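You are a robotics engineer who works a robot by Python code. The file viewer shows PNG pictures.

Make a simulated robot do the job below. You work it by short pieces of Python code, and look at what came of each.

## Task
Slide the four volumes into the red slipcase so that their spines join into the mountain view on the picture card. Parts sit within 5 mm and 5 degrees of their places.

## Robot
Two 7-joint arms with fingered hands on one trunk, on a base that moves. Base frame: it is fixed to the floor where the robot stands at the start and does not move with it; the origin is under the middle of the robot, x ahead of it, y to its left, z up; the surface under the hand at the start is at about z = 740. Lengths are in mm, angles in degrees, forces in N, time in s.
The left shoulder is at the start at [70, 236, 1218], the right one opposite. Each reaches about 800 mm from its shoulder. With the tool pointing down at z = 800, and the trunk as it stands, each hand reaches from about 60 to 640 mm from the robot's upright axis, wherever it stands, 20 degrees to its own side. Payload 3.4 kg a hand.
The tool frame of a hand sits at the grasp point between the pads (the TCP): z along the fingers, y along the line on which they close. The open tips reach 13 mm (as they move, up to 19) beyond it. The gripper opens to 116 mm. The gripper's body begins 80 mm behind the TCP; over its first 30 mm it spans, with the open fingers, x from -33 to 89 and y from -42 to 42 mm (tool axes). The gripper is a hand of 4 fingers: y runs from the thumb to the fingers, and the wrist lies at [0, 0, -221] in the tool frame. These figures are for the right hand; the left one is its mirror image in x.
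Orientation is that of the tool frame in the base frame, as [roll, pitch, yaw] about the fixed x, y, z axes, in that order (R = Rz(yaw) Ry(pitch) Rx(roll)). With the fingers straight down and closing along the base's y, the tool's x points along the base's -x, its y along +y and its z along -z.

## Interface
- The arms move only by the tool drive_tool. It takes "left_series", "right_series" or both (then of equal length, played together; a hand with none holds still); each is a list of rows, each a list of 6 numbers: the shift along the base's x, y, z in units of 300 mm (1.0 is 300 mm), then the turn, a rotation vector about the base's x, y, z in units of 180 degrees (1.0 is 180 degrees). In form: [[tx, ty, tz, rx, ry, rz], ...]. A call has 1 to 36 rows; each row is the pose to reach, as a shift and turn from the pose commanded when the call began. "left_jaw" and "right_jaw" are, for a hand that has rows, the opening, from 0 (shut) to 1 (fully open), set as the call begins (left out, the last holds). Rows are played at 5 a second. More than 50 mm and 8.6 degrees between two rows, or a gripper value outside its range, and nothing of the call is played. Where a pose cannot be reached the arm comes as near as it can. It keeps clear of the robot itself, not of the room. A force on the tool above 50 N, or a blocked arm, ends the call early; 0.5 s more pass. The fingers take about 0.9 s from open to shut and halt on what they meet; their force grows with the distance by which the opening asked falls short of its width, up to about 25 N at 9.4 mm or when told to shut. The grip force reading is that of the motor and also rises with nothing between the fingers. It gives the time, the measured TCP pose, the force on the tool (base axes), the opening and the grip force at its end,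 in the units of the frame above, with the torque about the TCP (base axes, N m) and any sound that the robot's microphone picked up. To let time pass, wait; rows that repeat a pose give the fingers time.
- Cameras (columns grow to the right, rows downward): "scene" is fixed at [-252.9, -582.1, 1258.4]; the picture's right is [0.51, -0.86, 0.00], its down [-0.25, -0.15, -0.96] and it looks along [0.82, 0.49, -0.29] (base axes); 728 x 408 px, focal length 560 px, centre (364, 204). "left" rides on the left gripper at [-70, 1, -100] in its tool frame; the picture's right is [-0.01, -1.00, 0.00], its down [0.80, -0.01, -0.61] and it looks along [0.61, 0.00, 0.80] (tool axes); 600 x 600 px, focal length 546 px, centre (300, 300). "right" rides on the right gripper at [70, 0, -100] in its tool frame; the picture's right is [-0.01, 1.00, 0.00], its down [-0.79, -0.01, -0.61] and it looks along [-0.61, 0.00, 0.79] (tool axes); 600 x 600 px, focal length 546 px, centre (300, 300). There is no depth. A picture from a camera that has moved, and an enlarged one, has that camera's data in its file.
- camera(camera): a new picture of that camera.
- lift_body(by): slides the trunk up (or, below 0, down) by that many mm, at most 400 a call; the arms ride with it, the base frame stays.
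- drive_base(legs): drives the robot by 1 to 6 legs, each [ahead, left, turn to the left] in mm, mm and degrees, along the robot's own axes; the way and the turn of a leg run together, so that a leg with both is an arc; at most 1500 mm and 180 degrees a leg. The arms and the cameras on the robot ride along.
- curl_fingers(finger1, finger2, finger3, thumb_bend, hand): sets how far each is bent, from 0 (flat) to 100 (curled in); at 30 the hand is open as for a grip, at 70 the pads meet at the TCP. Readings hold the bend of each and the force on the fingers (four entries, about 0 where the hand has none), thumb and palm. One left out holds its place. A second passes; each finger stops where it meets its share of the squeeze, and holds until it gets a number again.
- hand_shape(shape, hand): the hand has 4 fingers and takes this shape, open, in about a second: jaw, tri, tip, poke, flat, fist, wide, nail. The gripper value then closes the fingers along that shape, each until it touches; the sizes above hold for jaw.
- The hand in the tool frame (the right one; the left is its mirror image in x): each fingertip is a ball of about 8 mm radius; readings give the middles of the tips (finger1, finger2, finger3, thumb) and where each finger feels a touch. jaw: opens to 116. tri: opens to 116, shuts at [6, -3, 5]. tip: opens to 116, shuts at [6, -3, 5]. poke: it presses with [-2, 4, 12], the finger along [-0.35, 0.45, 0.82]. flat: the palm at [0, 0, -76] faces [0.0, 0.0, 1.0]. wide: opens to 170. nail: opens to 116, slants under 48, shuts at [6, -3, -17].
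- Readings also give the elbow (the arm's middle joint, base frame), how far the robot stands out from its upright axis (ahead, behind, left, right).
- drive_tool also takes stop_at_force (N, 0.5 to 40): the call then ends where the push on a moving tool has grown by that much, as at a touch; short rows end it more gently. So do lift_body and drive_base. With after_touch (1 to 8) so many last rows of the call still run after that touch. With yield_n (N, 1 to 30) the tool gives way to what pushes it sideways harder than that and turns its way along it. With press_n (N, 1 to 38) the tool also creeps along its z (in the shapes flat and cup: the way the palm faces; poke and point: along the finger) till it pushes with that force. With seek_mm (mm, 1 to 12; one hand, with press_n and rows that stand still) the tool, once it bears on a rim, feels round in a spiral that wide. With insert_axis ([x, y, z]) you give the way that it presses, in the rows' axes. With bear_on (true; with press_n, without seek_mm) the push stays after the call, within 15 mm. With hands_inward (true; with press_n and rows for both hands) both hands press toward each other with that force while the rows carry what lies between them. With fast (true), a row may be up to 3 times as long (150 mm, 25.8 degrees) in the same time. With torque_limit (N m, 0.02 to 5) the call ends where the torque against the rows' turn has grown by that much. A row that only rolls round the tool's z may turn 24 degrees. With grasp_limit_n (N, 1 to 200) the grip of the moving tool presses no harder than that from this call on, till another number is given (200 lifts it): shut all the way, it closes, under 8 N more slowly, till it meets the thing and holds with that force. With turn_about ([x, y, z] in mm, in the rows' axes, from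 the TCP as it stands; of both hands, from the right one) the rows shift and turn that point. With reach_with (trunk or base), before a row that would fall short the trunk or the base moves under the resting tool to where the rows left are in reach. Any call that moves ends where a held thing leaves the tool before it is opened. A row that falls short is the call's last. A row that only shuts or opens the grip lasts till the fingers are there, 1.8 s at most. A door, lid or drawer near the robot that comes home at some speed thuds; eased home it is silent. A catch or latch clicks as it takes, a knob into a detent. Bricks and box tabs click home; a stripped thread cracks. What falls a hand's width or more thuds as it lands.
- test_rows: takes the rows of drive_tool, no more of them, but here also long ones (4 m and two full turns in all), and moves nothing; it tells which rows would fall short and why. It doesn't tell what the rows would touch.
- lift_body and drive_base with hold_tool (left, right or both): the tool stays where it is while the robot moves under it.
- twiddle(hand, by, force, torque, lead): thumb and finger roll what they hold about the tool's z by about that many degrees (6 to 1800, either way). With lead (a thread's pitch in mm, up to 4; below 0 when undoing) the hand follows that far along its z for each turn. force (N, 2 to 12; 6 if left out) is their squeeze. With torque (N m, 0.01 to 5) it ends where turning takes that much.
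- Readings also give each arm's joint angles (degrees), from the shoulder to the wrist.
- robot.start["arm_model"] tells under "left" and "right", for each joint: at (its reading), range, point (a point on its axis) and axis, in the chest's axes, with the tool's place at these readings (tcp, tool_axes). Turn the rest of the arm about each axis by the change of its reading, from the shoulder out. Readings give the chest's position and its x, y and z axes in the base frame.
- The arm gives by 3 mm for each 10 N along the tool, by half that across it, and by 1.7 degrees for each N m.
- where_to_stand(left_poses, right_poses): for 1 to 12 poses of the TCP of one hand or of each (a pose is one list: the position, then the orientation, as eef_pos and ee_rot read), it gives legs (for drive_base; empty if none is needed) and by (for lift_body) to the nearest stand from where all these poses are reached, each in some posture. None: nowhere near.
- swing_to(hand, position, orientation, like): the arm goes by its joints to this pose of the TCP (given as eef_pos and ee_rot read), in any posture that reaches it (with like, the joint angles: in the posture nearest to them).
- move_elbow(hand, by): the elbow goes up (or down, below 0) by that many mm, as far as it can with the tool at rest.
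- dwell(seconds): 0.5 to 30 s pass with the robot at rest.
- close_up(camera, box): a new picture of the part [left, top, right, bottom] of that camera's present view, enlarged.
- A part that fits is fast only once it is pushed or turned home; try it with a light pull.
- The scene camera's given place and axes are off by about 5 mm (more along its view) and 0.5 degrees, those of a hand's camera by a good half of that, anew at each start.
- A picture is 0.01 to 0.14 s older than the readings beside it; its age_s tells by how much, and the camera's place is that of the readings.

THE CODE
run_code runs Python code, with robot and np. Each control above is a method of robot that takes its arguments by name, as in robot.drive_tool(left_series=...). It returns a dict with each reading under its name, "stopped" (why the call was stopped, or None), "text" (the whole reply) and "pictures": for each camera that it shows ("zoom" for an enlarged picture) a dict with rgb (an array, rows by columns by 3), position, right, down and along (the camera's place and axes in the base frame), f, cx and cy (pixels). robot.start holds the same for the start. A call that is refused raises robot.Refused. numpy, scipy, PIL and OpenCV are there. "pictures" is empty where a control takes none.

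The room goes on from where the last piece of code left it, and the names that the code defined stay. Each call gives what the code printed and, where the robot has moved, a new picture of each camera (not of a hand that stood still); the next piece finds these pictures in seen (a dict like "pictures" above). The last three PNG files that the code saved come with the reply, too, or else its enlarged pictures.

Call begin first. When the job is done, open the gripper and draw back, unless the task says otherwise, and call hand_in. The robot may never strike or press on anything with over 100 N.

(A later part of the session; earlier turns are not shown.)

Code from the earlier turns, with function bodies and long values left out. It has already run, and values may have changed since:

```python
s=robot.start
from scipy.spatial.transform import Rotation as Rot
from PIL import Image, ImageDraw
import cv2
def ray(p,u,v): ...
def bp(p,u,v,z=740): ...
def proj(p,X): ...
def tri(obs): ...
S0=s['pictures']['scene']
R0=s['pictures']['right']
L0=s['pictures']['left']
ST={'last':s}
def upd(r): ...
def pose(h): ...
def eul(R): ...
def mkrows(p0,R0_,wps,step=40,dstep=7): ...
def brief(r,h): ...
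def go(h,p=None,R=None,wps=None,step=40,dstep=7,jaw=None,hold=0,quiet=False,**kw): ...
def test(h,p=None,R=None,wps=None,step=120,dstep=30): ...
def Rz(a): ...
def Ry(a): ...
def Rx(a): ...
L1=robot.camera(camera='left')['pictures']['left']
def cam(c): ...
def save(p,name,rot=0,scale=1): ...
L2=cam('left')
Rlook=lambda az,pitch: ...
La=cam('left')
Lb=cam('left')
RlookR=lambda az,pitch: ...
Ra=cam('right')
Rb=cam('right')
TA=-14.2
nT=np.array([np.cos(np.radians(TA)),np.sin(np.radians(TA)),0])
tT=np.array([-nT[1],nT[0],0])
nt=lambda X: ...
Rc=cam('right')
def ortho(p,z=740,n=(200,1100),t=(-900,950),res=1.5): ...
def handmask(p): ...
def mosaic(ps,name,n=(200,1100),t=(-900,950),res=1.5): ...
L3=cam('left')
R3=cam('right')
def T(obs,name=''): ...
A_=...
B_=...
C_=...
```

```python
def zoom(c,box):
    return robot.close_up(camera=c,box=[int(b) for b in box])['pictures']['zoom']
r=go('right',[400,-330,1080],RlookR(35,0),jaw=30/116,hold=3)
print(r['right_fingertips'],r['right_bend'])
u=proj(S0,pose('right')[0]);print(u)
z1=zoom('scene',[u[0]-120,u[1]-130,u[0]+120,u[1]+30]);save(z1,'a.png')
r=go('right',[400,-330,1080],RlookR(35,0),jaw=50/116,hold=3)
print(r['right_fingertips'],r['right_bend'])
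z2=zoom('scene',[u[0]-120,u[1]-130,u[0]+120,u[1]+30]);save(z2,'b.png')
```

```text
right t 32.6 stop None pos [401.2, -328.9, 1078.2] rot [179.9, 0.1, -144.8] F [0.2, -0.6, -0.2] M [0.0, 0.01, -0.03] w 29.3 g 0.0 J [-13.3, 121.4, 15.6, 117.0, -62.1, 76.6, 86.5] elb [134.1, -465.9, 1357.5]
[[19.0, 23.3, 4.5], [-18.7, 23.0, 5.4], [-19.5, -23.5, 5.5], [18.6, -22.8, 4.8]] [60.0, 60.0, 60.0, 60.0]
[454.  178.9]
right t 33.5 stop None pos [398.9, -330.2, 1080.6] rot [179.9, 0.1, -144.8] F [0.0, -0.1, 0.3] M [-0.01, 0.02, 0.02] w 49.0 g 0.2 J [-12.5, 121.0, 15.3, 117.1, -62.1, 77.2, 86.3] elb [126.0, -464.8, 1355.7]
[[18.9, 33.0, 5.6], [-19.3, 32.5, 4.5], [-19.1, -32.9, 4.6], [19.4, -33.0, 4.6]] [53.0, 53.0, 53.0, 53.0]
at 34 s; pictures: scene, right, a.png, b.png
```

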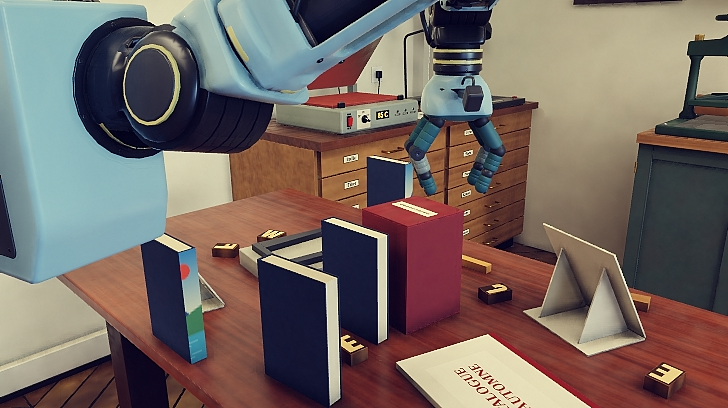

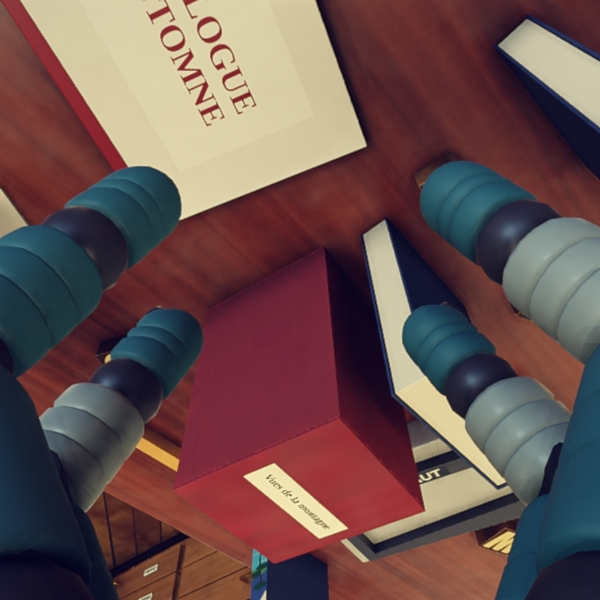

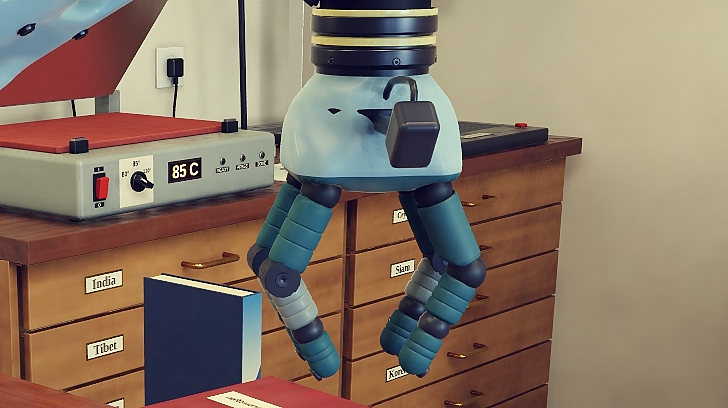

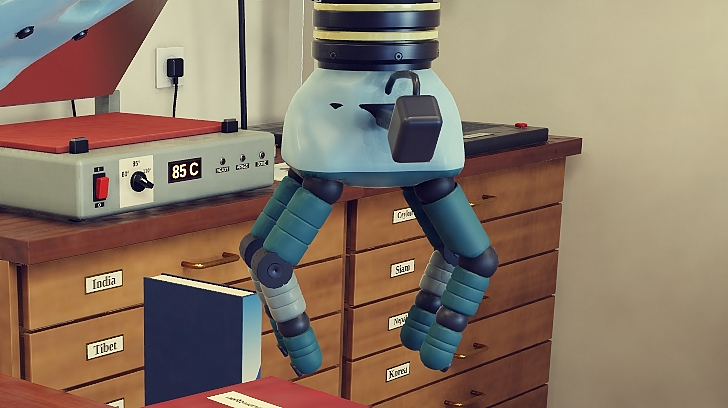

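```python
R4=seen['right']
K=[T([(R4,339,418),(R0,397,288),(L2,226,469),(S0,406,226)],'back -t'),
T([(R4,424,513),(L2,272,386),(S0,362,209)],'back +t'),
T([(R4,175,487),(R0,319,413),(L2,351,500),(S0,463,211)],'front -t'),
T([(R4,272,563),(R0,451,447),(L2,411,427)],'front +t')]
print(np.linalg.norm(K[0]-K[1]),np.linalg.norm(K[2]-K[3]),np.linalg.norm(K[0]-K[2]),np.linalg.norm(K[1]-K[3]))
for a,b in((0,2),(1,3)): d=K[b]-K[a];print(np.degrees(np.arctan2(d[1],d[0])))
T([(R4,323,247),(R0,367,166),(S0,406,334)],'foot')
T([(R4,391,398),(R3,96,357)],'C');T([(R4,504,490),(R3,131,472)],'C')
# reference pictures of the slipcase from the fixed camera
REF_case=zoom('scene',[340,185,480,345])
```

```text
back -t [ 552.4 -192.4  944.4] [583. -51. 944.] [array([ 1.5, -0.1]), array([2.6, 0. ]), array([-0.7, -0.7]), array([ 1.9, -0.1])]
back +t [601.2 -74.2 944.1] [601.  76. 944.] [array([ 0.9, -2.8]), array([ 0.5, -0.7]), array([ 0.5, -1.1])]
front -t [ 680.4 -245.2  944.9] [720. -71. 945.] [array([1.5, 0.5]), array([ 2.6, -1.7]), array([-0.3, -0.1]), array([ 2. , -0.5])]
front +t [ 729.2 -128.8  945.2] [738.  54. 945.] [array([ 2.2, -1.9]), array([-0.6,  0.3]), array([1.4, 1.5])]
127.82340808139823 126.183111459165 138.44290437051166 139.10586296818568
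-22.420600313178888
-23.09701883489432
foot [ 551.5 -195.6  740.1] [583. -54. 740.] [array([ 1.9, -0.1]), array([-0.3,  0.8]), array([0.7, 0.2])]
C [ 584.3 -106.   858.1] [592.  41. 858.] [array([ 1.1, -0.5]), array([-1.1, -0.1])]
C [557.3 -33.9 937.6] [549. 104. 938.] [array([-1.9,  2.4]), array([ 2.6, -1.2])]
at 34 s; pictures: 050_zoom.png
```

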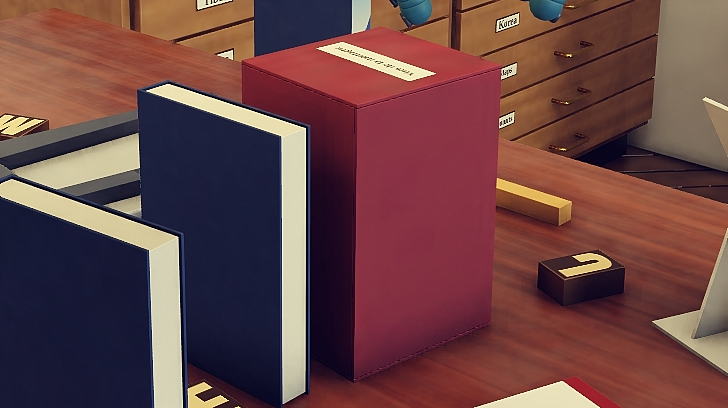

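```python
Acen=np.array([324,141.]);Ccen=np.array([528.,-98.5])
test('right',wps=[([*Ccen,1020],RlookR(76,0)),([*Ccen,920],None)])
test('left',wps=[([*Acen,1020],Rlook(-104,0)),([*Acen,913],None)])
r=go('left',wps=[([*Acen,1060],Rlook(-104,0)),([*Acen,975],None)],jaw=56/116,hold=2)
r=go('right',wps=[([*Ccen,1060],RlookR(76,0)),([*Ccen,985],None)],jaw=48/116,hold=2)
```

```text
4 right hand would fall short: row 3, 4 (row 3: joint 1, 2 at its end (1 is at the shoulder); short by 51.0 mm and 8.0 degrees; another posture of the arm reaches the last pose; with reach_with the robot looks for a place from which the rows are in reach)
right fingertips at the last pose, as now bent (base frame): [[492.0, -110.0, 915.0], [501.0, -74.0, 915.0], [565.0, -90.0, 915.0], [556.0, -127.0, 915.0]]
3 every row is in reach
left fingertips at the last pose, as now bent (base frame): [[265.0, 176.0, 908.0], [256.0, 139.0, 908.0], [384.0, 107.0, 908.0], [393.0, 144.0, 908.0]]
left t 36.6 stop None pos [324.3, 140.6, 975.1] rot [180.0, 0.0, -103.9] F [0.2, 0.6, -1.0] M [-0.02, 0.03, -0.02] w 55.4 g 0.1 J [120.5, 46.0, -124.7, 136.0, -83.3, 67.2, 68.4] elb [257.8, 414.1, 1311.0]
right t 38.7 stop None pos [503.2, -138.9, 1064.2] rot [179.9, 0.0, -111.0] F [0.0, 0.8, -0.9] M [0.01, 0.01, -0.01] w 47.5 g 0.1 J [-66.1, 146.4, 70.6, 90.9, -70.4, 84.2, 74.1] elb [295.0, -363.3, 1307.9]
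at 39 s; pictures: scene, right, left
```

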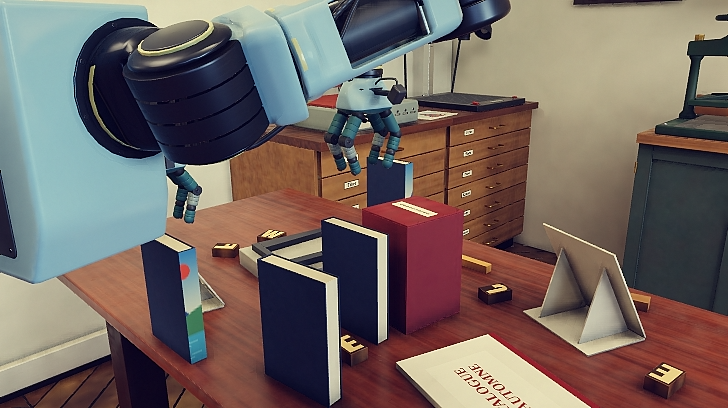

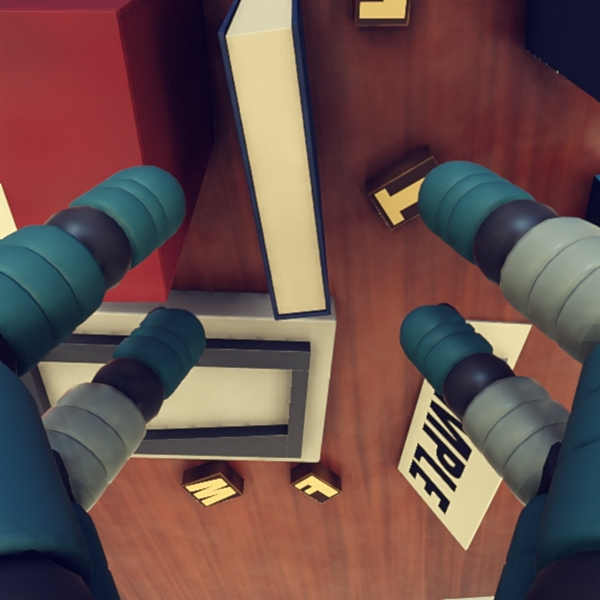

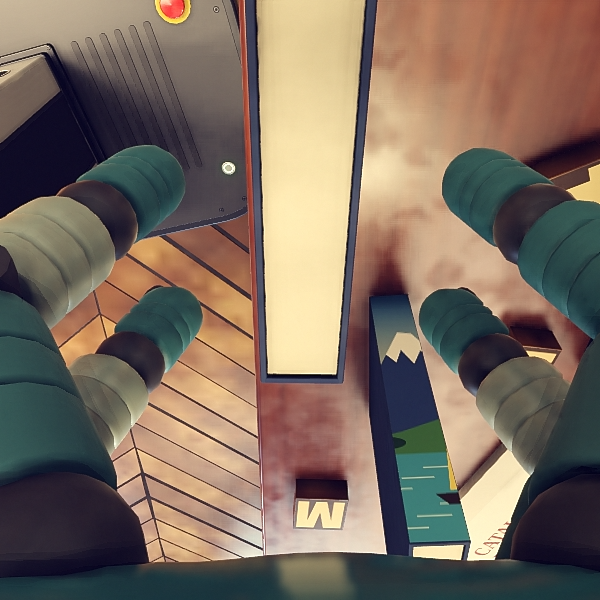

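```python
from scipy.optimize import least_squares
AM=s['arm_model']
def fk_chest(h,q):
    m=AM[h];Rm=np.eye(3);t=np.zeros(3);pts=[]
    for i in range(7):
        a=np.array(m['axis'][i]);a=a/np.linalg.norm(a);p=np.array(m['point'][i])
        pts.append(Rm@p+t)
        Ri=Rot.from_rotvec(a*np.radians(q[i]-m['at'][i])).as_matrix()
        t=t+Rm@(p-Ri@p);Rm=Rm@Ri
    return Rm@np.array(m['tcp'])+t,Rm@np.array(m['tool_axes']).T,pts
def chest(r=None):
    r=r or ST['last'];return np.array(r['chest position']),np.array(r['chest axes']).T
def fk(h,q,ch=None):
    c,Rc_=ch or chest();p,R,pts=fk_chest(h,q);return Rc_@p+c,Rc_@R,[Rc_@x+c for x in pts]
for h in('left','right'):
    p,R,pts=fk(h,ST['last'][h+'_joint angles']);print(p,pose(h)[0],eul(R),pts[3],ST['last'][h+'_elbow'])
def ik(h,p,R,q0,ch=None,wc=0.02,elbow=None):
    rg=np.array(AM[h]['range']);mid=rg.mean(1);half=(rg[:,1]-rg[:,0])/2
    def f(q):
        pp,RR,pts=fk(h,q,ch)
        e=np.r_[pp-p,Rot.from_matrix(RR@R.T).as_rotvec()*300,wc*20*((q-mid)/half)**3]
        if elbow is not None:e=np.r_[e,0.01*(pts[3][2]-elbow)]
        return e
    o=least_squares(f,np.clip(q0,rg[:,0]+1,rg[:,1]-1),bounds=(rg[:,0],rg[:,1]))
    return o.x,np.linalg.norm(o.fun[:6]),np.min(np.minimum(o.x-rg[:,0],rg[:,1]-o.x))
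def iks(h,p,R,ch=None,n=16):
    rg=np.array(AM[h]['range']);rs=np.random.RandomState(0);out=[]
    for i in range(n):
        q,e,mg=ik(h,np.array(p,float),R,rs.uniform(rg[:,0],rg[:,1]),ch)
        if e<1 and not any(np.abs(q-o[0]).max()<15 for o in out): out.append((q,mg))
    out.sort(key=lambda o:-o[1])
    for q,mg in out: print(np.round(q),'margin',round(mg),'elbow',fk(h,q,ch)[2][3])
    return out
o=iks('right',[*Ccen,920],RlookR(76,0))
print(ST['last']['chest position'],ST['last']['trunk travel left (down, up)'])
```

```text
[321.5 142.1 976. ] [325.1 141.8 972.4] [-180.    -0.1 -103.9] [ 255.1  417.9 1310.2] [257.2, 416.5, 1308.7]
[ 500.3 -138.5 1067.2] [ 503.2 -138.9 1064.2] [-179.8    0.1 -111.1] [ 295.3 -364.2 1308.7] [295.0, -363.3, 1307.9]
[ 87.  24. -99.  78. -91.  79.  68.] margin 36 elbow [ 329.7 -322.5 1200. ]
[  83.   25.  -94.   78.   86.  -82. -112.] margin 33 elbow [ 327.9 -323.9 1186.6]
[2.3, 0.2, 1218.8] [-725.0, 215.0]
at 39 s; pictures: none, as the robot has not moved
```

```python
def reach_ok(h,wps,step=40,dstep=7):
    p0,R0_=pose(h);rows=mkrows(p0,R0_,wps,step,dstep)
    r=robot.test_rows(**{h+'_series':rows})
    ok='every row is in reach' in r['text']
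    if not ok: print(r['text'])
    return ok
def sgo(h,p=None,R=None,wps=None,step=40,dstep=7,**kw):
    wps=wps if wps else [(p,R)]
    if not reach_ok(h,wps,step,dstep): raise RuntimeError('not in reach')
    return go(h,wps=wps,step=step,dstep=dstep,**kw)
def swing(h,p,R,like=None):
    a=dict(hand=h,position=[float(x) for x in p],orientation=[float(x) for x in eul(R)])
    if like is not None:a['like']=[float(x) for x in like]
    r=upd(robot.swing_to(**a));brief(r,h);return r
sgo('right',[440,-260,1130],RlookR(65,0))
o=iks('right',[480,-220,1110],RlookR(70,0))
q,e,mg=ik('right',np.array([480,-220,1110.]),RlookR(70,0),np.array([87,24,-99,78,-91,79,68.]));print(q,e,mg)
swing('right',[480,-220,1110],RlookR(70,0),q)
```

```text
right t 40.0 stop None pos [443.2, -259.8, 1128.7] rot [-179.9, 0.3, -115.0] F [-0.4, 1.0, 0.9] M [0.02, 0.02, 0.0] w 47.5 g 0.1 J [-45.8, 123.4, 60.1, 106.2, -65.9, 91.6, 68.8] elb [202.2, -451.6, 1325.9]
[ 116.   49. -104.   97.  -72.   94.   67.] margin 21 elbow [ 254.1 -422.7 1302. ]
[ 113.   49.  -99.   97.  106.  -96. -112.] margin 19 elbow [ 256.8 -423.9 1292.6]
[ -47.  137.   54.   97.  119.  -83. -118.] margin 10 elbow [ 239.3 -405.5 1354.5]
[-44. 138.  50.  97. -58.  81.  61.] margin 9 elbow [ 236.6 -400.8 1363.4]
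[ 116.    48.7 -103.8   97.3  -72.5   93.9   67.1] 0.00029701265019892837 21.08284412542156
right t 44.5 stop None pos [480.2, -219.9, 1111.2] rot [180.0, 0.0, -109.9] F [-0.3, 0.3, -0.8] M [0.02, 0.0, -0.01] w 47.4 g 0.1 J [114.0, 49.3, -100.4, 97.8, -73.7, 95.7, 67.9] elb [255.6, -423.8, 1294.9]
at 44 s; pictures: scene, right
```

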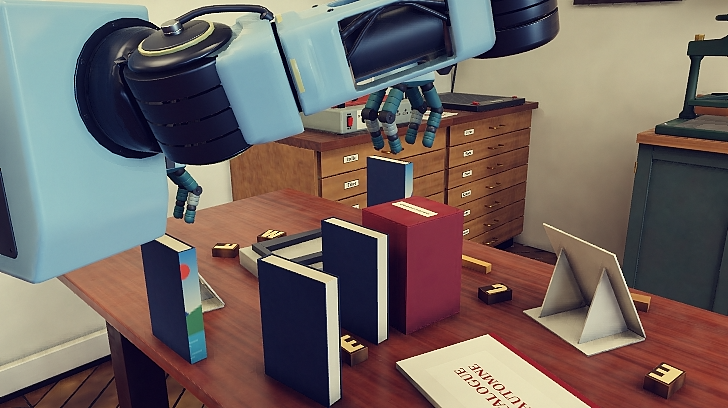

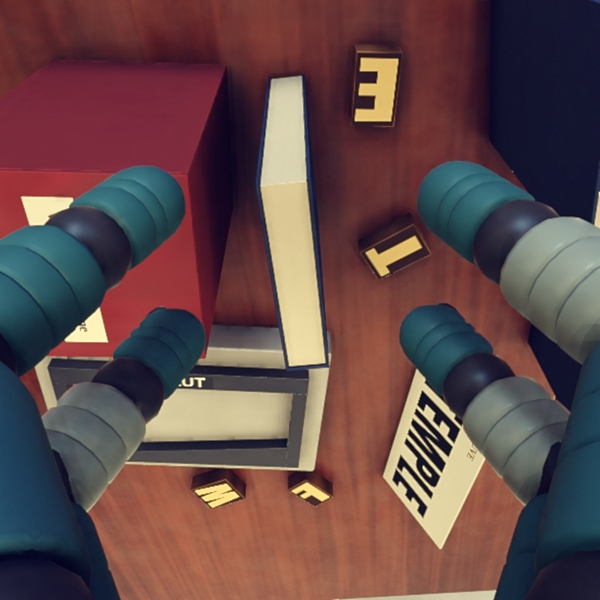

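```python
r=sgo('right',wps=[([*Ccen,1040],RlookR(76,0)),([*Ccen,975],None)],hold=2)
r=sgo('left',[*Acen,912],Rlook(-104,0),step=15,stop_at_force=4,hold=2)
def grip(h,w,n=5,**kw):
    r=upd(robot.drive_tool(**{h+'_series':[[0]*6]*n,h+'_jaw':min(1,max(0,w/116))},**kw));brief(r,h)
    print('  fingers',r[h+'_finger forces'],r[h+'_fingertips']);return r
r=grip('left',0)
```

```text
right t 46.8 stop None pos [527.3, -96.5, 974.9] rot [179.7, -0.1, -104.1] F [-0.4, -1.0, -1.0] M [0.0, -0.01, -0.02] w 47.4 g 0.1 J [98.5, 24.4, -105.5, 80.9, -80.2, 79.6, 68.5] elb [331.4, -323.7, 1248.2]
left t 50.2 stop None pos [323.7, 139.5, 913.2] rot [179.9, -0.2, -104.3] F [-0.4, -0.3, 1.0] M [0.0, -0.04, 0.03] w 55.5 g 0.0 J [110.3, 43.2, -127.7, 133.5, -95.2, 62.9, 72.2] elb [278.5, 407.6, 1277.0]
left t 53.0 stop None pos [325.3, 139.0, 911.7] rot [179.7, -0.3, -104.4] F [0.4, 0.3, -1.0] M [0.0, 0.04, -0.03] w 26.5 g 24.4 J [110.2, 43.2, -127.7, 133.4, -95.1, 62.9, 72.1] elb [278.5, 407.6, 1277.0]
  fingers [22.5, 22.3, 21.0, 0.1, 23.4, 0.0] [[-19.5, 20.8, 4.2], [18.9, 21.3, 4.1], [18.7, -17.5, 4.2], [-18.6, -18.0, 3.3]]
at 53 s; pictures: scene, right, left
```

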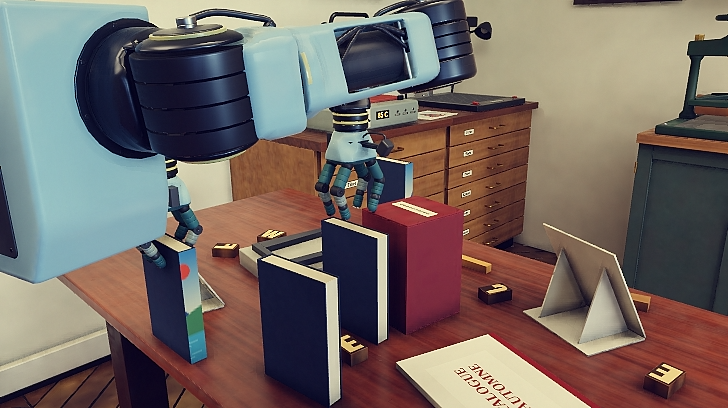

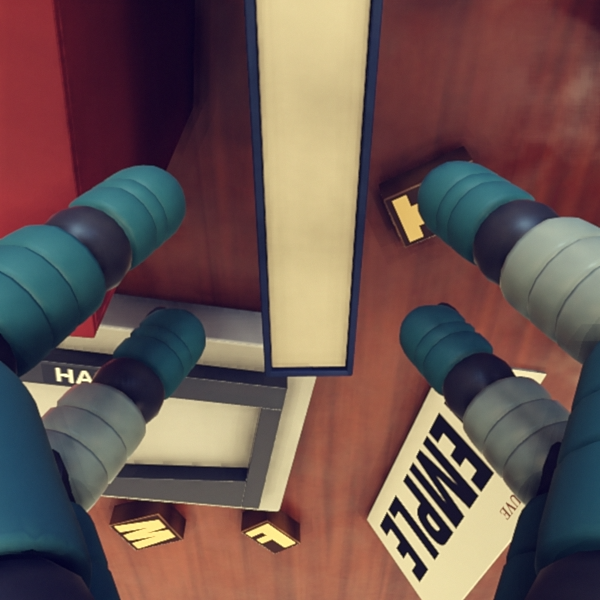

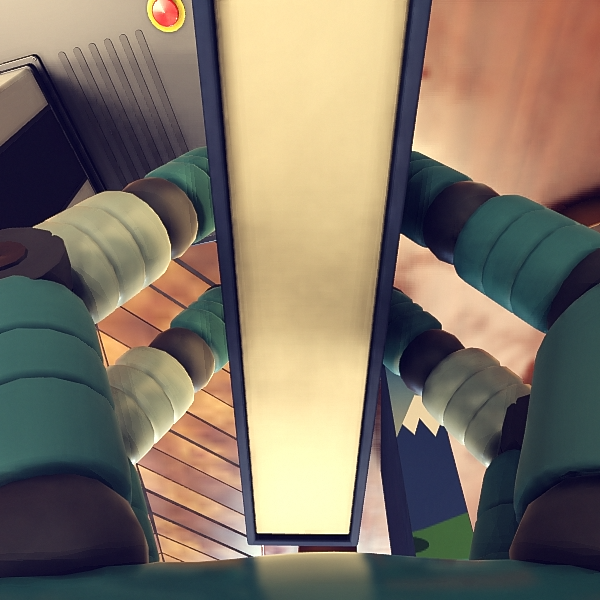

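```python
def rel(h,d=(0,0,0),rv=(0,0,0),n=None,hold=0,jaw=None,step=20,quiet=False,**kw):
    d=np.array(d,float);rv=np.array(rv,float)
    n=n or max(1,int(np.ceil(max(np.linalg.norm(d)/step,np.linalg.norm(rv)/6))))
    rows=[[float(x) for x in np.r_[d*i/n/300,rv*i/n/180]] for i in range(1,n+1)]
    rows+=[rows[-1]]*hold
    a={h+'_series':rows}
    if jaw is not None:a[h+'_jaw']=jaw
    r=upd(robot.drive_tool(**a,**kw))
    if not quiet: brief(r,h)
    return r
def dwell(t=1.5):
    r=upd(robot.dwell(seconds=t));print('dwell L',r['left_wrist_force'],r['left_moment'],'R',r['right_wrist_force'],r['right_moment']);return r
dwell()
rel('left',[0,0,30],step=10);dwell()
r=sgo('right',[528,-98,919],RlookR(76,0),step=15,stop_at_force=4,hold=2)
if not r['stopped']:
    grip('right',0)
```

```text
dwell L [-0.3, 0.1, 0.7] [0.01, 0.07, -0.03] R [-0.7, -0.3, -0.9] [-0.01, -0.01, -0.02]
left t 56.0 stop None pos [324.1, 138.7, 943.2] rot [179.8, -0.2, -104.4] F [-0.1, 0.2, -5.7] M [-0.01, 0.01, 0.05] w 26.5 g 25.0 J [113.9, 45.3, -124.6, 135.3, -89.9, 66.3, 70.5] elb [270.0, 412.4, 1288.0]
dwell L [-0.9, 0.0, -5.4] [-0.01, 0.01, 0.02] R [0.7, 0.4, 1.0] [0.02, 0.01, 0.01]
right t 60.5 stop None pos [526.7, -97.4, 916.1] rot [-179.8, 0.0, -104.1] F [-2.1, 0.4, 1.1] M [-0.08, -0.08, 0.02] w 47.8 g 0.1 J [93.0, 23.8, -108.2, 80.1, -84.6, 73.4, 69.2] elb [330.8, -321.4, 1220.3]
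right t 63.1 stop None pos [527.3, -97.6, 916.2] rot [180.0, 0.2, -104.1] F [-1.0, 0.2, -0.4] M [0.05, 0.02, 0.01] w 25.7 g 25.0 J [92.8, 23.9, -108.2, 80.1, -84.5, 73.4, 69.0] elb [330.5, -320.3, 1221.7]
  fingers [22.8, 22.7, 21.9, 0.0, 23.2, 0.0] [[19.4, 21.1, 4.1], [-18.4, 20.5, 3.7], [-18.9, -18.8, 3.3], [18.7, -18.5, 4.2]]
at 63 s; pictures: scene, right, left
```

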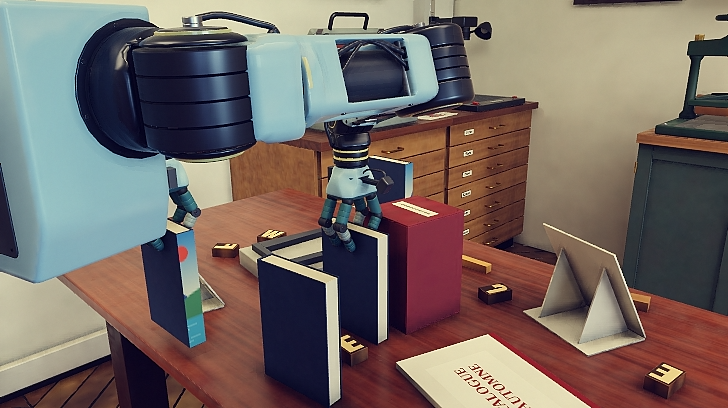

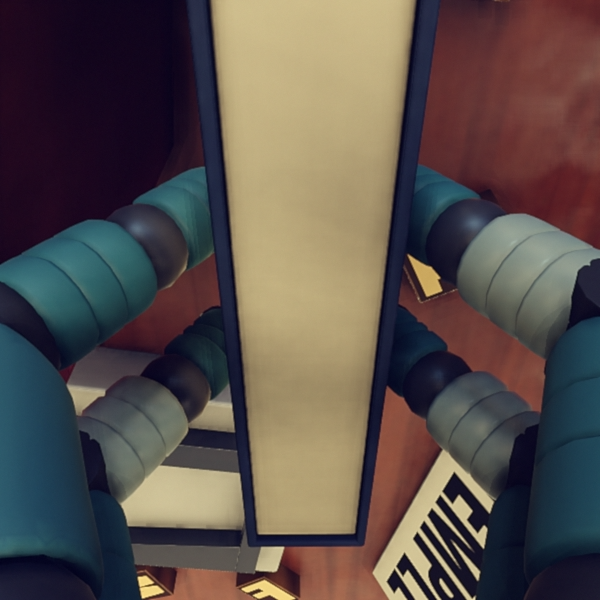

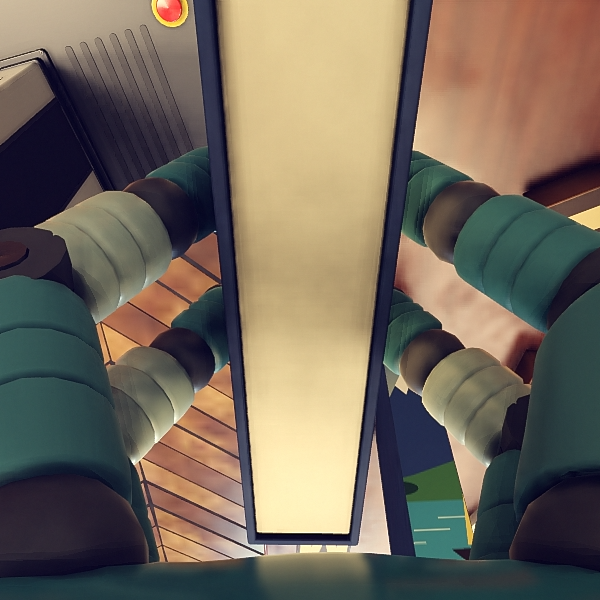

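```python
ZOFF={'A':912-740,'C':916.2-740}
rel('right',[-4,1,40],step=10)
r=sgo('right',wps=[([520,-96,1080],None),([500,-110,1175],None)],step=30)
r=sgo('left',wps=[([330,150,1060],None),([360,190,1170],None)],step=30)
r=sgo('right',[400,-250,1175],RlookR(0,0),step=30,dstep=5)
r=sgo('left',[400,190,1170],Rlook(0,0),step=30,dstep=5)
def bpn(p,u,v,n):
    o,d=ray(p,u,v);return nt(o+d*(n-o@nT)/(d@nT))
for uv in[(105,322),(119,408),(139,350),(166,380)]: print(uv,bpn(S0,*uv,280),bpn(S0,*uv,350))
z=zoom('scene',[40,270,280,408])
```

```text
right t 64.7 stop None pos [523.7, -98.6, 957.0] rot [-179.9, 0.2, -104.1] F [0.4, -0.3, -6.8] M [0.04, 0.03, 0.01] w 25.7 g 25.3 J [96.9, 25.7, -106.0, 83.2, -82.3, 77.6, 69.9] elb [329.7, -331.7, 1239.4]
right t 67.4 stop None pos [499.9, -109.8, 1176.8] rot [-179.9, 0.2, -104.1] F [0.2, -0.6, -6.3] M [0.04, -0.04, -0.01] w 25.7 g 24.9 J [116.6, 26.9, -94.7, 80.1, -67.9, 100.9, 68.4] elb [299.6, -337.3, 1329.8]
left t 69.8 stop None pos [359.8, 190.8, 1169.7] rot [179.7, -0.3, -104.4] F [0.2, 0.2, -6.6] M [0.0, -0.02, 0.0] w 26.2 g 25.3 J [136.9, 55.6, -106.7, 120.1, -56.4, 96.9, 48.3] elb [196.7, 445.5, 1338.0]
right t 73.6 stop None pos [399.0, -252.0, 1173.9] rot [-180.0, -0.1, -179.9] F [-0.1, 0.3, -6.5] M [-0.01, -0.04, 0.01] w 25.7 g 24.9 J [130.2, 61.5, -103.2, 112.0, -64.0, 103.6, 141.2] elb [192.1, -461.4, 1312.2]
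left t 78.5 stop None pos [401.1, 189.4, 1169.5] rot [-179.9, -0.1, -0.1] F [-0.1, 0.3, -6.0] M [0.0, 0.02, 0.0] w 25.8 g 25.1 J [145.0, 47.6, -121.4, 111.8, -53.9, 89.7, 143.9] elb [199.7, 423.7, 1375.4]
(105, 322) [280. 559. 644.] [350. 776. 532.]
(119, 408) [280. 553. 423.] [350. 769. 270.]
(139, 350) [280. 387. 649.] [350. 572. 537.]
(166, 380) [280. 276. 633.] [350. 441. 518.]
at 78 s; pictures: scene, right, left, 082_zoom.png
```

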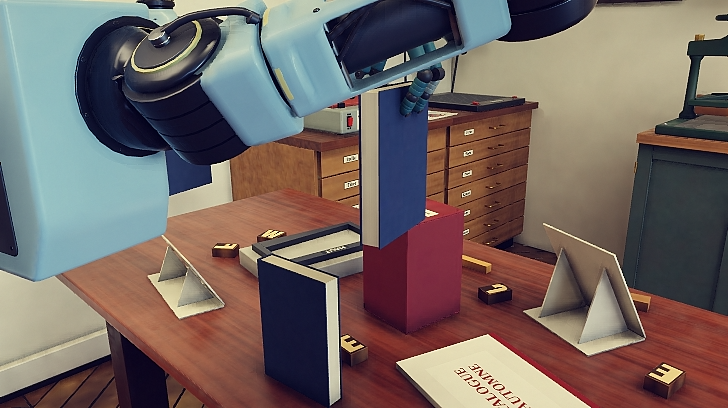

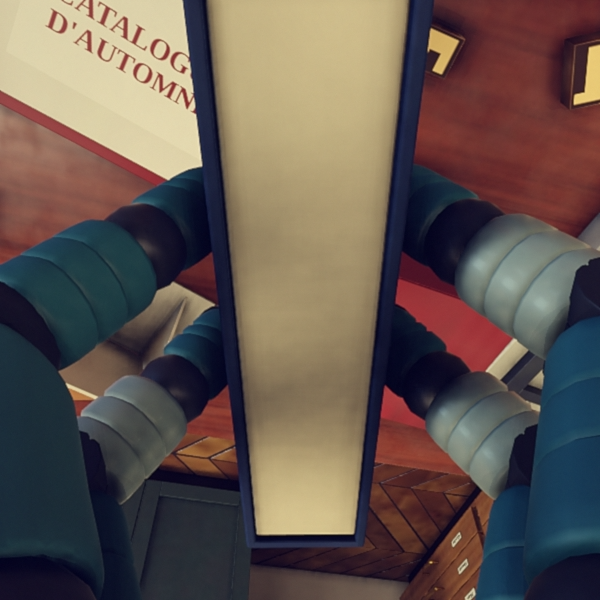

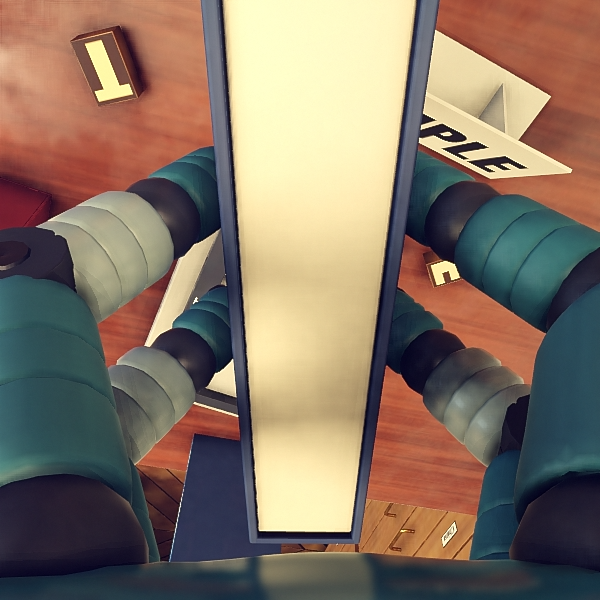

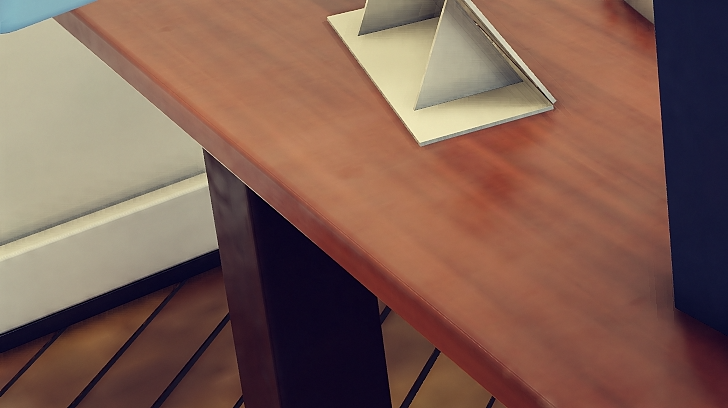

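```python
for nm,p in(('L3',L3),('L0',L0),('Rc',Rc)): print(nm,proj(p,[-253,-582,0]),proj(p,[-253,-582,600]))
def NT(n,t,z=0): return n*nT+t*tT+np.array([0,0,z])
def base(): return np.array(ST['last']['robot x, y, heading'],float)
def drive(legs,**kw):
    r=upd(robot.drive_base(legs=[[float(x) for x in l] for l in legs],**kw))
    b=base();print('drive stop',r['stopped'],b,'nt',nt(np.r_[b[:2],0]),'out',r['stands out'],'FL',r['left_wrist_force'],'FR',r['right_wrist_force']);return r
def drive_to(n,t,**kw):
    b=base();d=Rz(-b[2])@(NT(n,t)-np.r_[b[:2],0]);return drive([[d[0],d[1],0]],**kw)
def turn_to(hd,**kw):
    a=(hd-base()[2]+180)%360-180;return drive([[0,0,a]],**kw)
drive_to(-40,0);turn_to(TA);drive_to(-30,-280)
```

```text
L3 [173.1 333.1] [120.4 520.1]
L0 [561.9 226.6] [690.8 395.8]
Rc [-133.6 -633.3] [-445.1 -560.8]
drive stop None [-38.9  10.3   0.1] nt [-40.   0.   0.] out [453.0, 263.0, 494.0, 533.0] FL [0.1, 0.1, -6.5] FR [0.4, 0.4, -5.9]
drive stop None [-37.3   9.  -14.3] nt [-38.  -0.   0.] out [450.0, 263.0, 496.0, 532.0] FL [-0.2, 0.3, -6.2] FR [-0.1, 1.3, -5.6]
drive stop None [-103.8 -260.7  -14.2] nt [ -37. -278.    0.] out [450.0, 263.0, 493.0, 534.0] FL [-0.1, -0.6, -6.9] FR [0.7, 0.2, -5.0]
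at 84 s; pictures: scene, right, left
```

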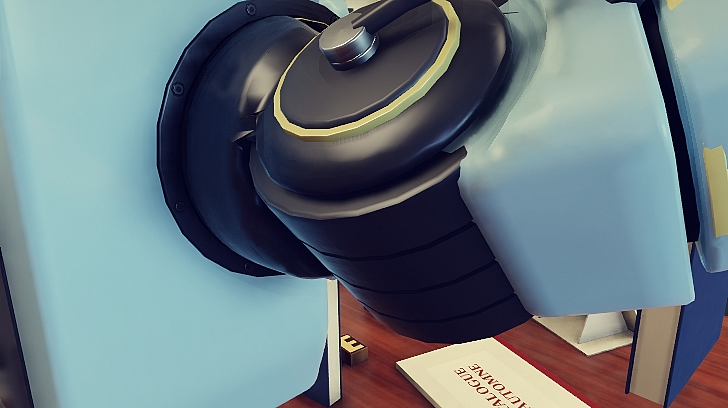

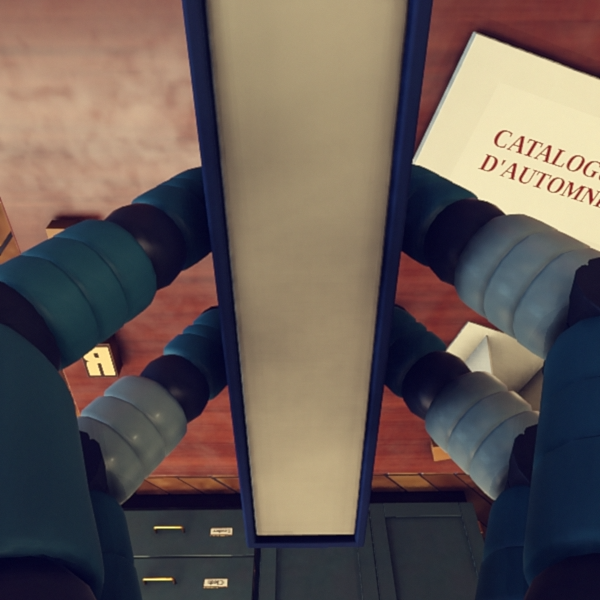

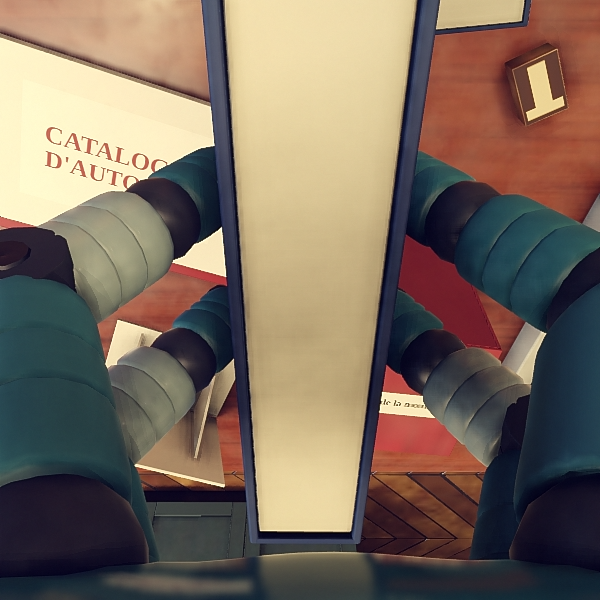

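```python
drive_to(-20,-590)
SP={'A':NT(545,-520),'B':NT(545,-615),'C':NT(545,-710)}
print(reach_ok('right',[(SP['C']+[0,0,1050],RlookR(TA,0)),(SP['C']+[0,0,916],None)]))
print(reach_ok('left',[(SP['A']+[0,0,1100],Rlook(TA,0)),(SP['A']+[0,0,912],None)]))
mosaic([seen['left'],seen['right'],cam('left'),cam('right')][2:],'a.png')
```

```text
drive stop None [-162.3 -562.5  -14.6] nt [ -19. -585.    0.] out [449.0, 263.0, 498.0, 530.0] FL [0.5, 0.6, -6.0] FR [-0.1, -0.1, -5.5]
True
True
at 87 s; pictures: scene, right, left, a.png
```

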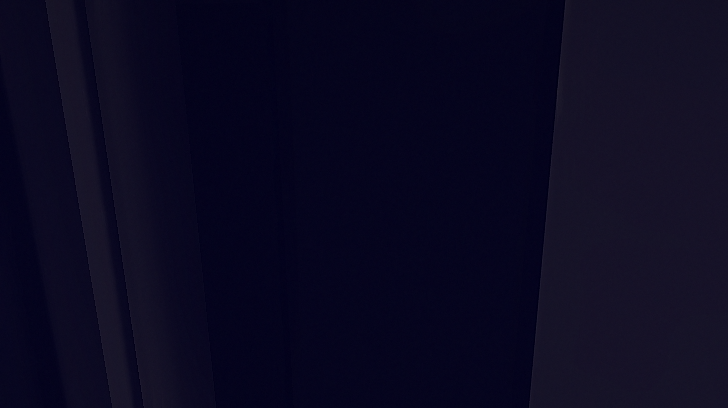

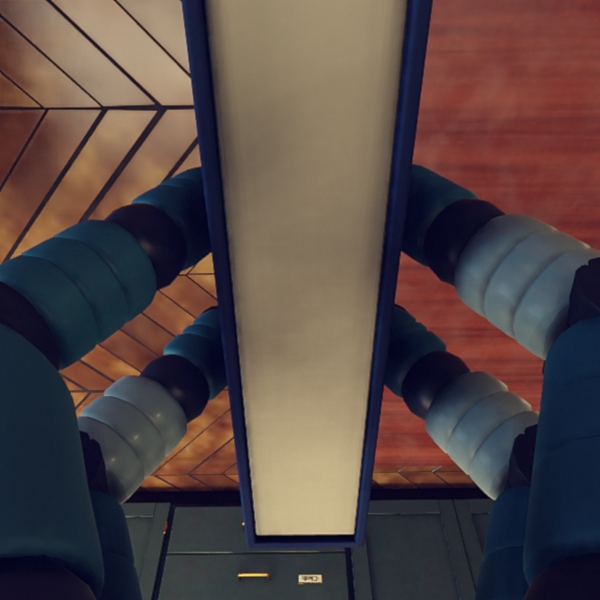

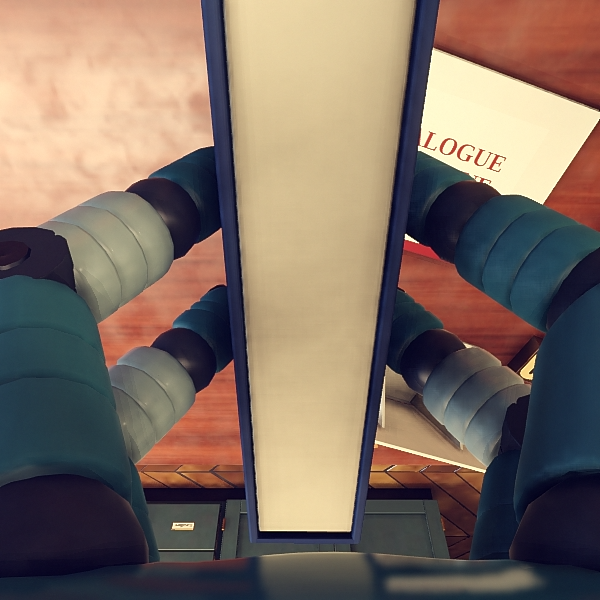

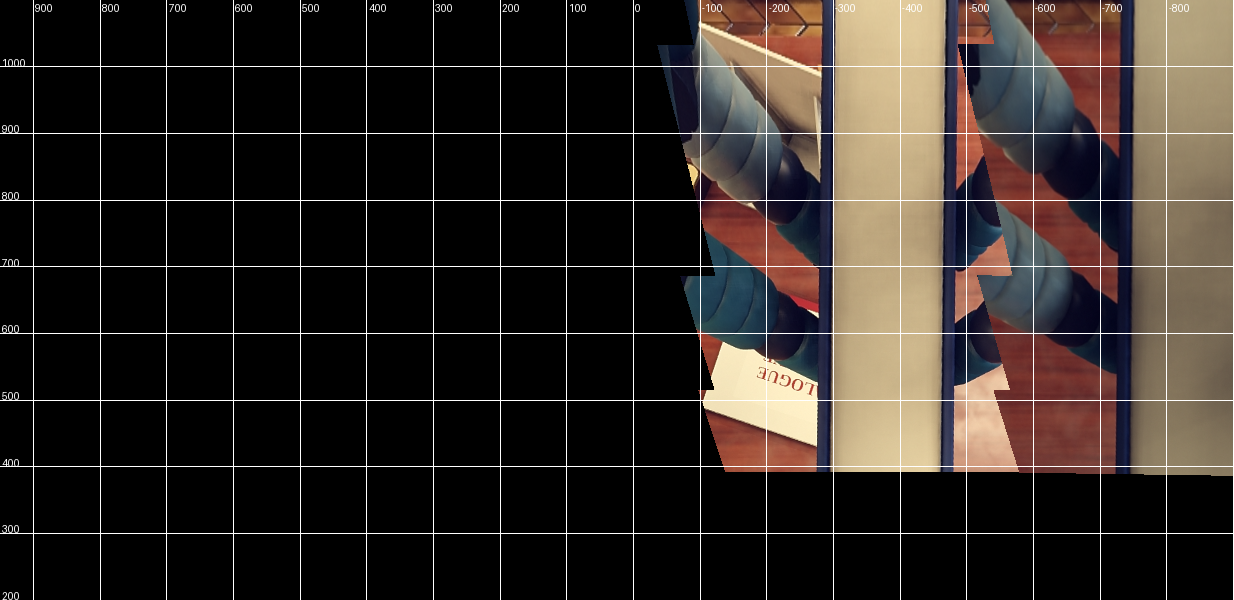

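```python
sgo('right',wps=[(SP['C']+[0,0,1050],RlookR(TA,0)),(SP['C']+[0,0,932],None)],step=30,dstep=5,hold=1)
r=rel('right',[0,0,-24],n=12,stop_at_force=4)
dwell()
```

```text
right t 89.6 stop None pos [353.7, -823.6, 930.0] rot [180.0, -0.1, 166.0] F [-0.2, -0.6, -5.6] M [-0.04, -0.04, -0.02] w 25.5 g 24.9 J [96.1, 21.3, -112.4, 69.5, -77.1, 73.3, 134.5] elb [82.2, -944.5, 1237.1]
right t 92.2 stop stopped in row 11 (right hand): the force on the tool changed by as much as was asked; the commanded pose now lies on the row's line, as far along as the tool got pos [353.5, -823.4, 916.3] rot [180.0, -0.2, 166.0] F [-0.1, 0.6, -5.1] M [-0.01, 0.01, -0.02] w 25.5 g 24.8 J [94.5, 20.6, -112.8, 68.4, -77.7, 72.0, 134.3] elb [85.7, -944.6, 1229.7]
dwell L [-0.1, -0.6, -4.4] [-0.01, -0.01, 0.0] R [-0.4, 0.2, -6.6] [0.0, -0.03, 0.01]
at 94 s; pictures: scene, right
```

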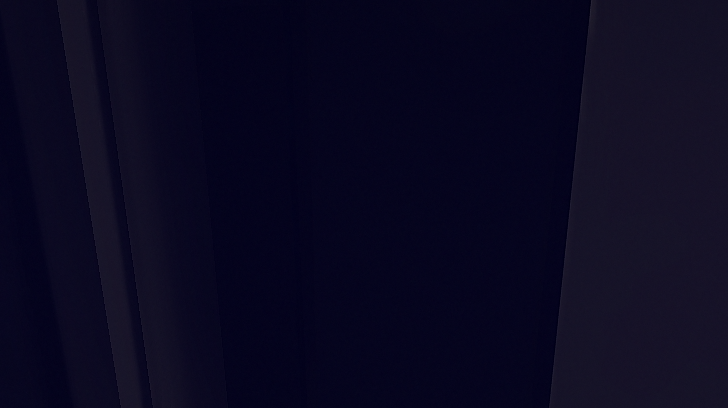

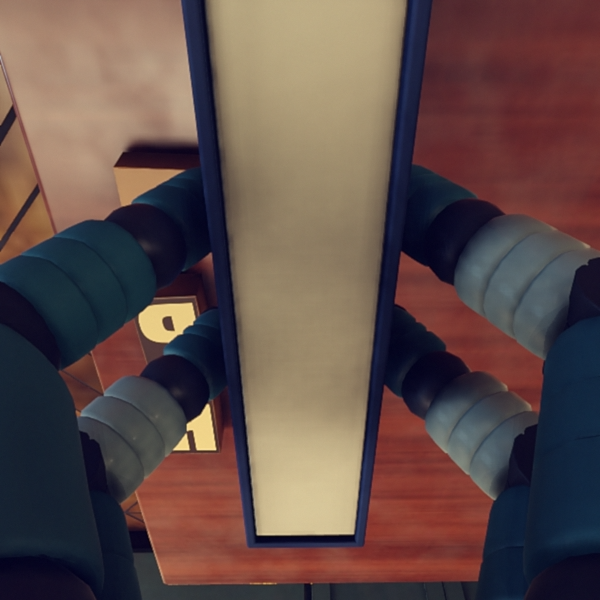

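```python
def settle(h):
    for i in range(5):
        r=rel(h,[0,0,-0.8],n=1,hold=4,quiet=True);f=r[h+'_wrist_force'];print('  settle',r[h+'_eef_pos'],f,r[h+'_moment'])
        if f[2]>-1.5:break
def release(h,w=52):
    grip(h,33,n=3);grip(h,w,n=3)
settle('right');release('right')
rel('right',[0,0,70],step=20)
sgo('right',NT(430,-790,1100),RlookR(TA+35,0),step=30)
sgo('left',wps=[(SP['A']+[0,0,1100],Rlook(TA,0)),(SP['A']+[0,0,928],None)],step=30,dstep=5,hold=1)
r=rel('left',[0,0,-24],n=12,stop_at_force=4)
```

```text
settle [353.4, -823.3, 916.4] [1.4, 0.2, -3.4] [-0.01, -0.01, -0.01]
  settle [353.4, -823.1, 916.3] [1.9, -0.4, -0.7] [-0.01, -0.04, 0.0]
right t 97.5 stop None pos [353.2, -823.0, 916.6] rot [180.0, -0.1, 165.9] F [-0.7, -0.2, 0.2] M [-0.01, 0.01, -0.01] w 31.3 g 0.0 J [94.4, 20.5, -112.8, 68.3, -77.8, 72.0, 134.3] elb [85.9, -943.9, 1224.3]
  fingers [0.1, 0.1, 0.0, 0.1, 0.0, 0.0] [[19.5, 24.2, 4.9], [-19.3, 24.4, 4.0], [-19.1, -22.9, 4.0], [18.0, -23.1, 4.1]]
right t 98.7 stop None pos [353.2, -823.1, 916.6] rot [179.9, -0.1, 165.9] F [-0.2, 0.2, 0.6] M [0.0, -0.01, 0.0] w 51.4 g 0.0 J [94.4, 20.5, -112.8, 68.3, -77.8, 72.0, 134.3] elb [85.9, -943.9, 1224.3]
  fingers [0.1, 0.0, 0.0, 0.0, 0.1, 0.1] [[18.6, 33.7, 4.0], [-18.8, 32.9, 2.9], [-18.8, -33.1, 4.1], [19.4, -33.6, 4.0]]
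right t 100.0 stop None pos [353.1, -822.0, 984.6] rot [179.9, 0.0, 166.0] F [0.4, 1.0, -0.3] M [0.01, -0.02, -0.01] w 51.4 g 0.0 J [101.0, 22.4, -109.8, 71.1, -75.1, 78.8, 134.7] elb [79.4, -947.0, 1260.0]
right t 102.1 stop None pos [225.1, -873.2, 1100.0] rot [-179.8, 0.0, -159.5] F [-1.0, 0.2, -0.5] M [-0.01, 0.0, 0.01] w 51.4 g 0.0 J [116.7, 50.8, -103.3, 106.3, -72.3, 92.7, 108.6] elb [-30.7, -1040.4, 1299.2]
left t 106.3 stop None pos [400.7, -638.9, 928.3] rot [179.9, -0.1, -14.2] F [0.8, 0.2, -5.8] M [0.01, -0.02, -0.02] w 25.5 g 25.4 J [103.0, 8.2, -127.0, 64.0, -60.9, 65.7, 135.6] elb [234.3, -405.7, 1263.7]
left t 108.9 stop stopped in row 11 (left hand): the force on the tool changed by as much as was asked; the commanded pose now lies on the row's line, as far along as the tool got pos [400.1, -637.6, 912.6] rot [179.9, -0.1, -14.2] F [-1.2, 0.4, -1.7] M [0.0, -0.01, 0.01] w 25.6 g 25.7 J [101.3, 7.9, -127.5, 63.3, -61.6, 64.4, 135.6] elb [234.2, -406.1, 1251.8]
at 109 s; pictures: scene, right, left
```

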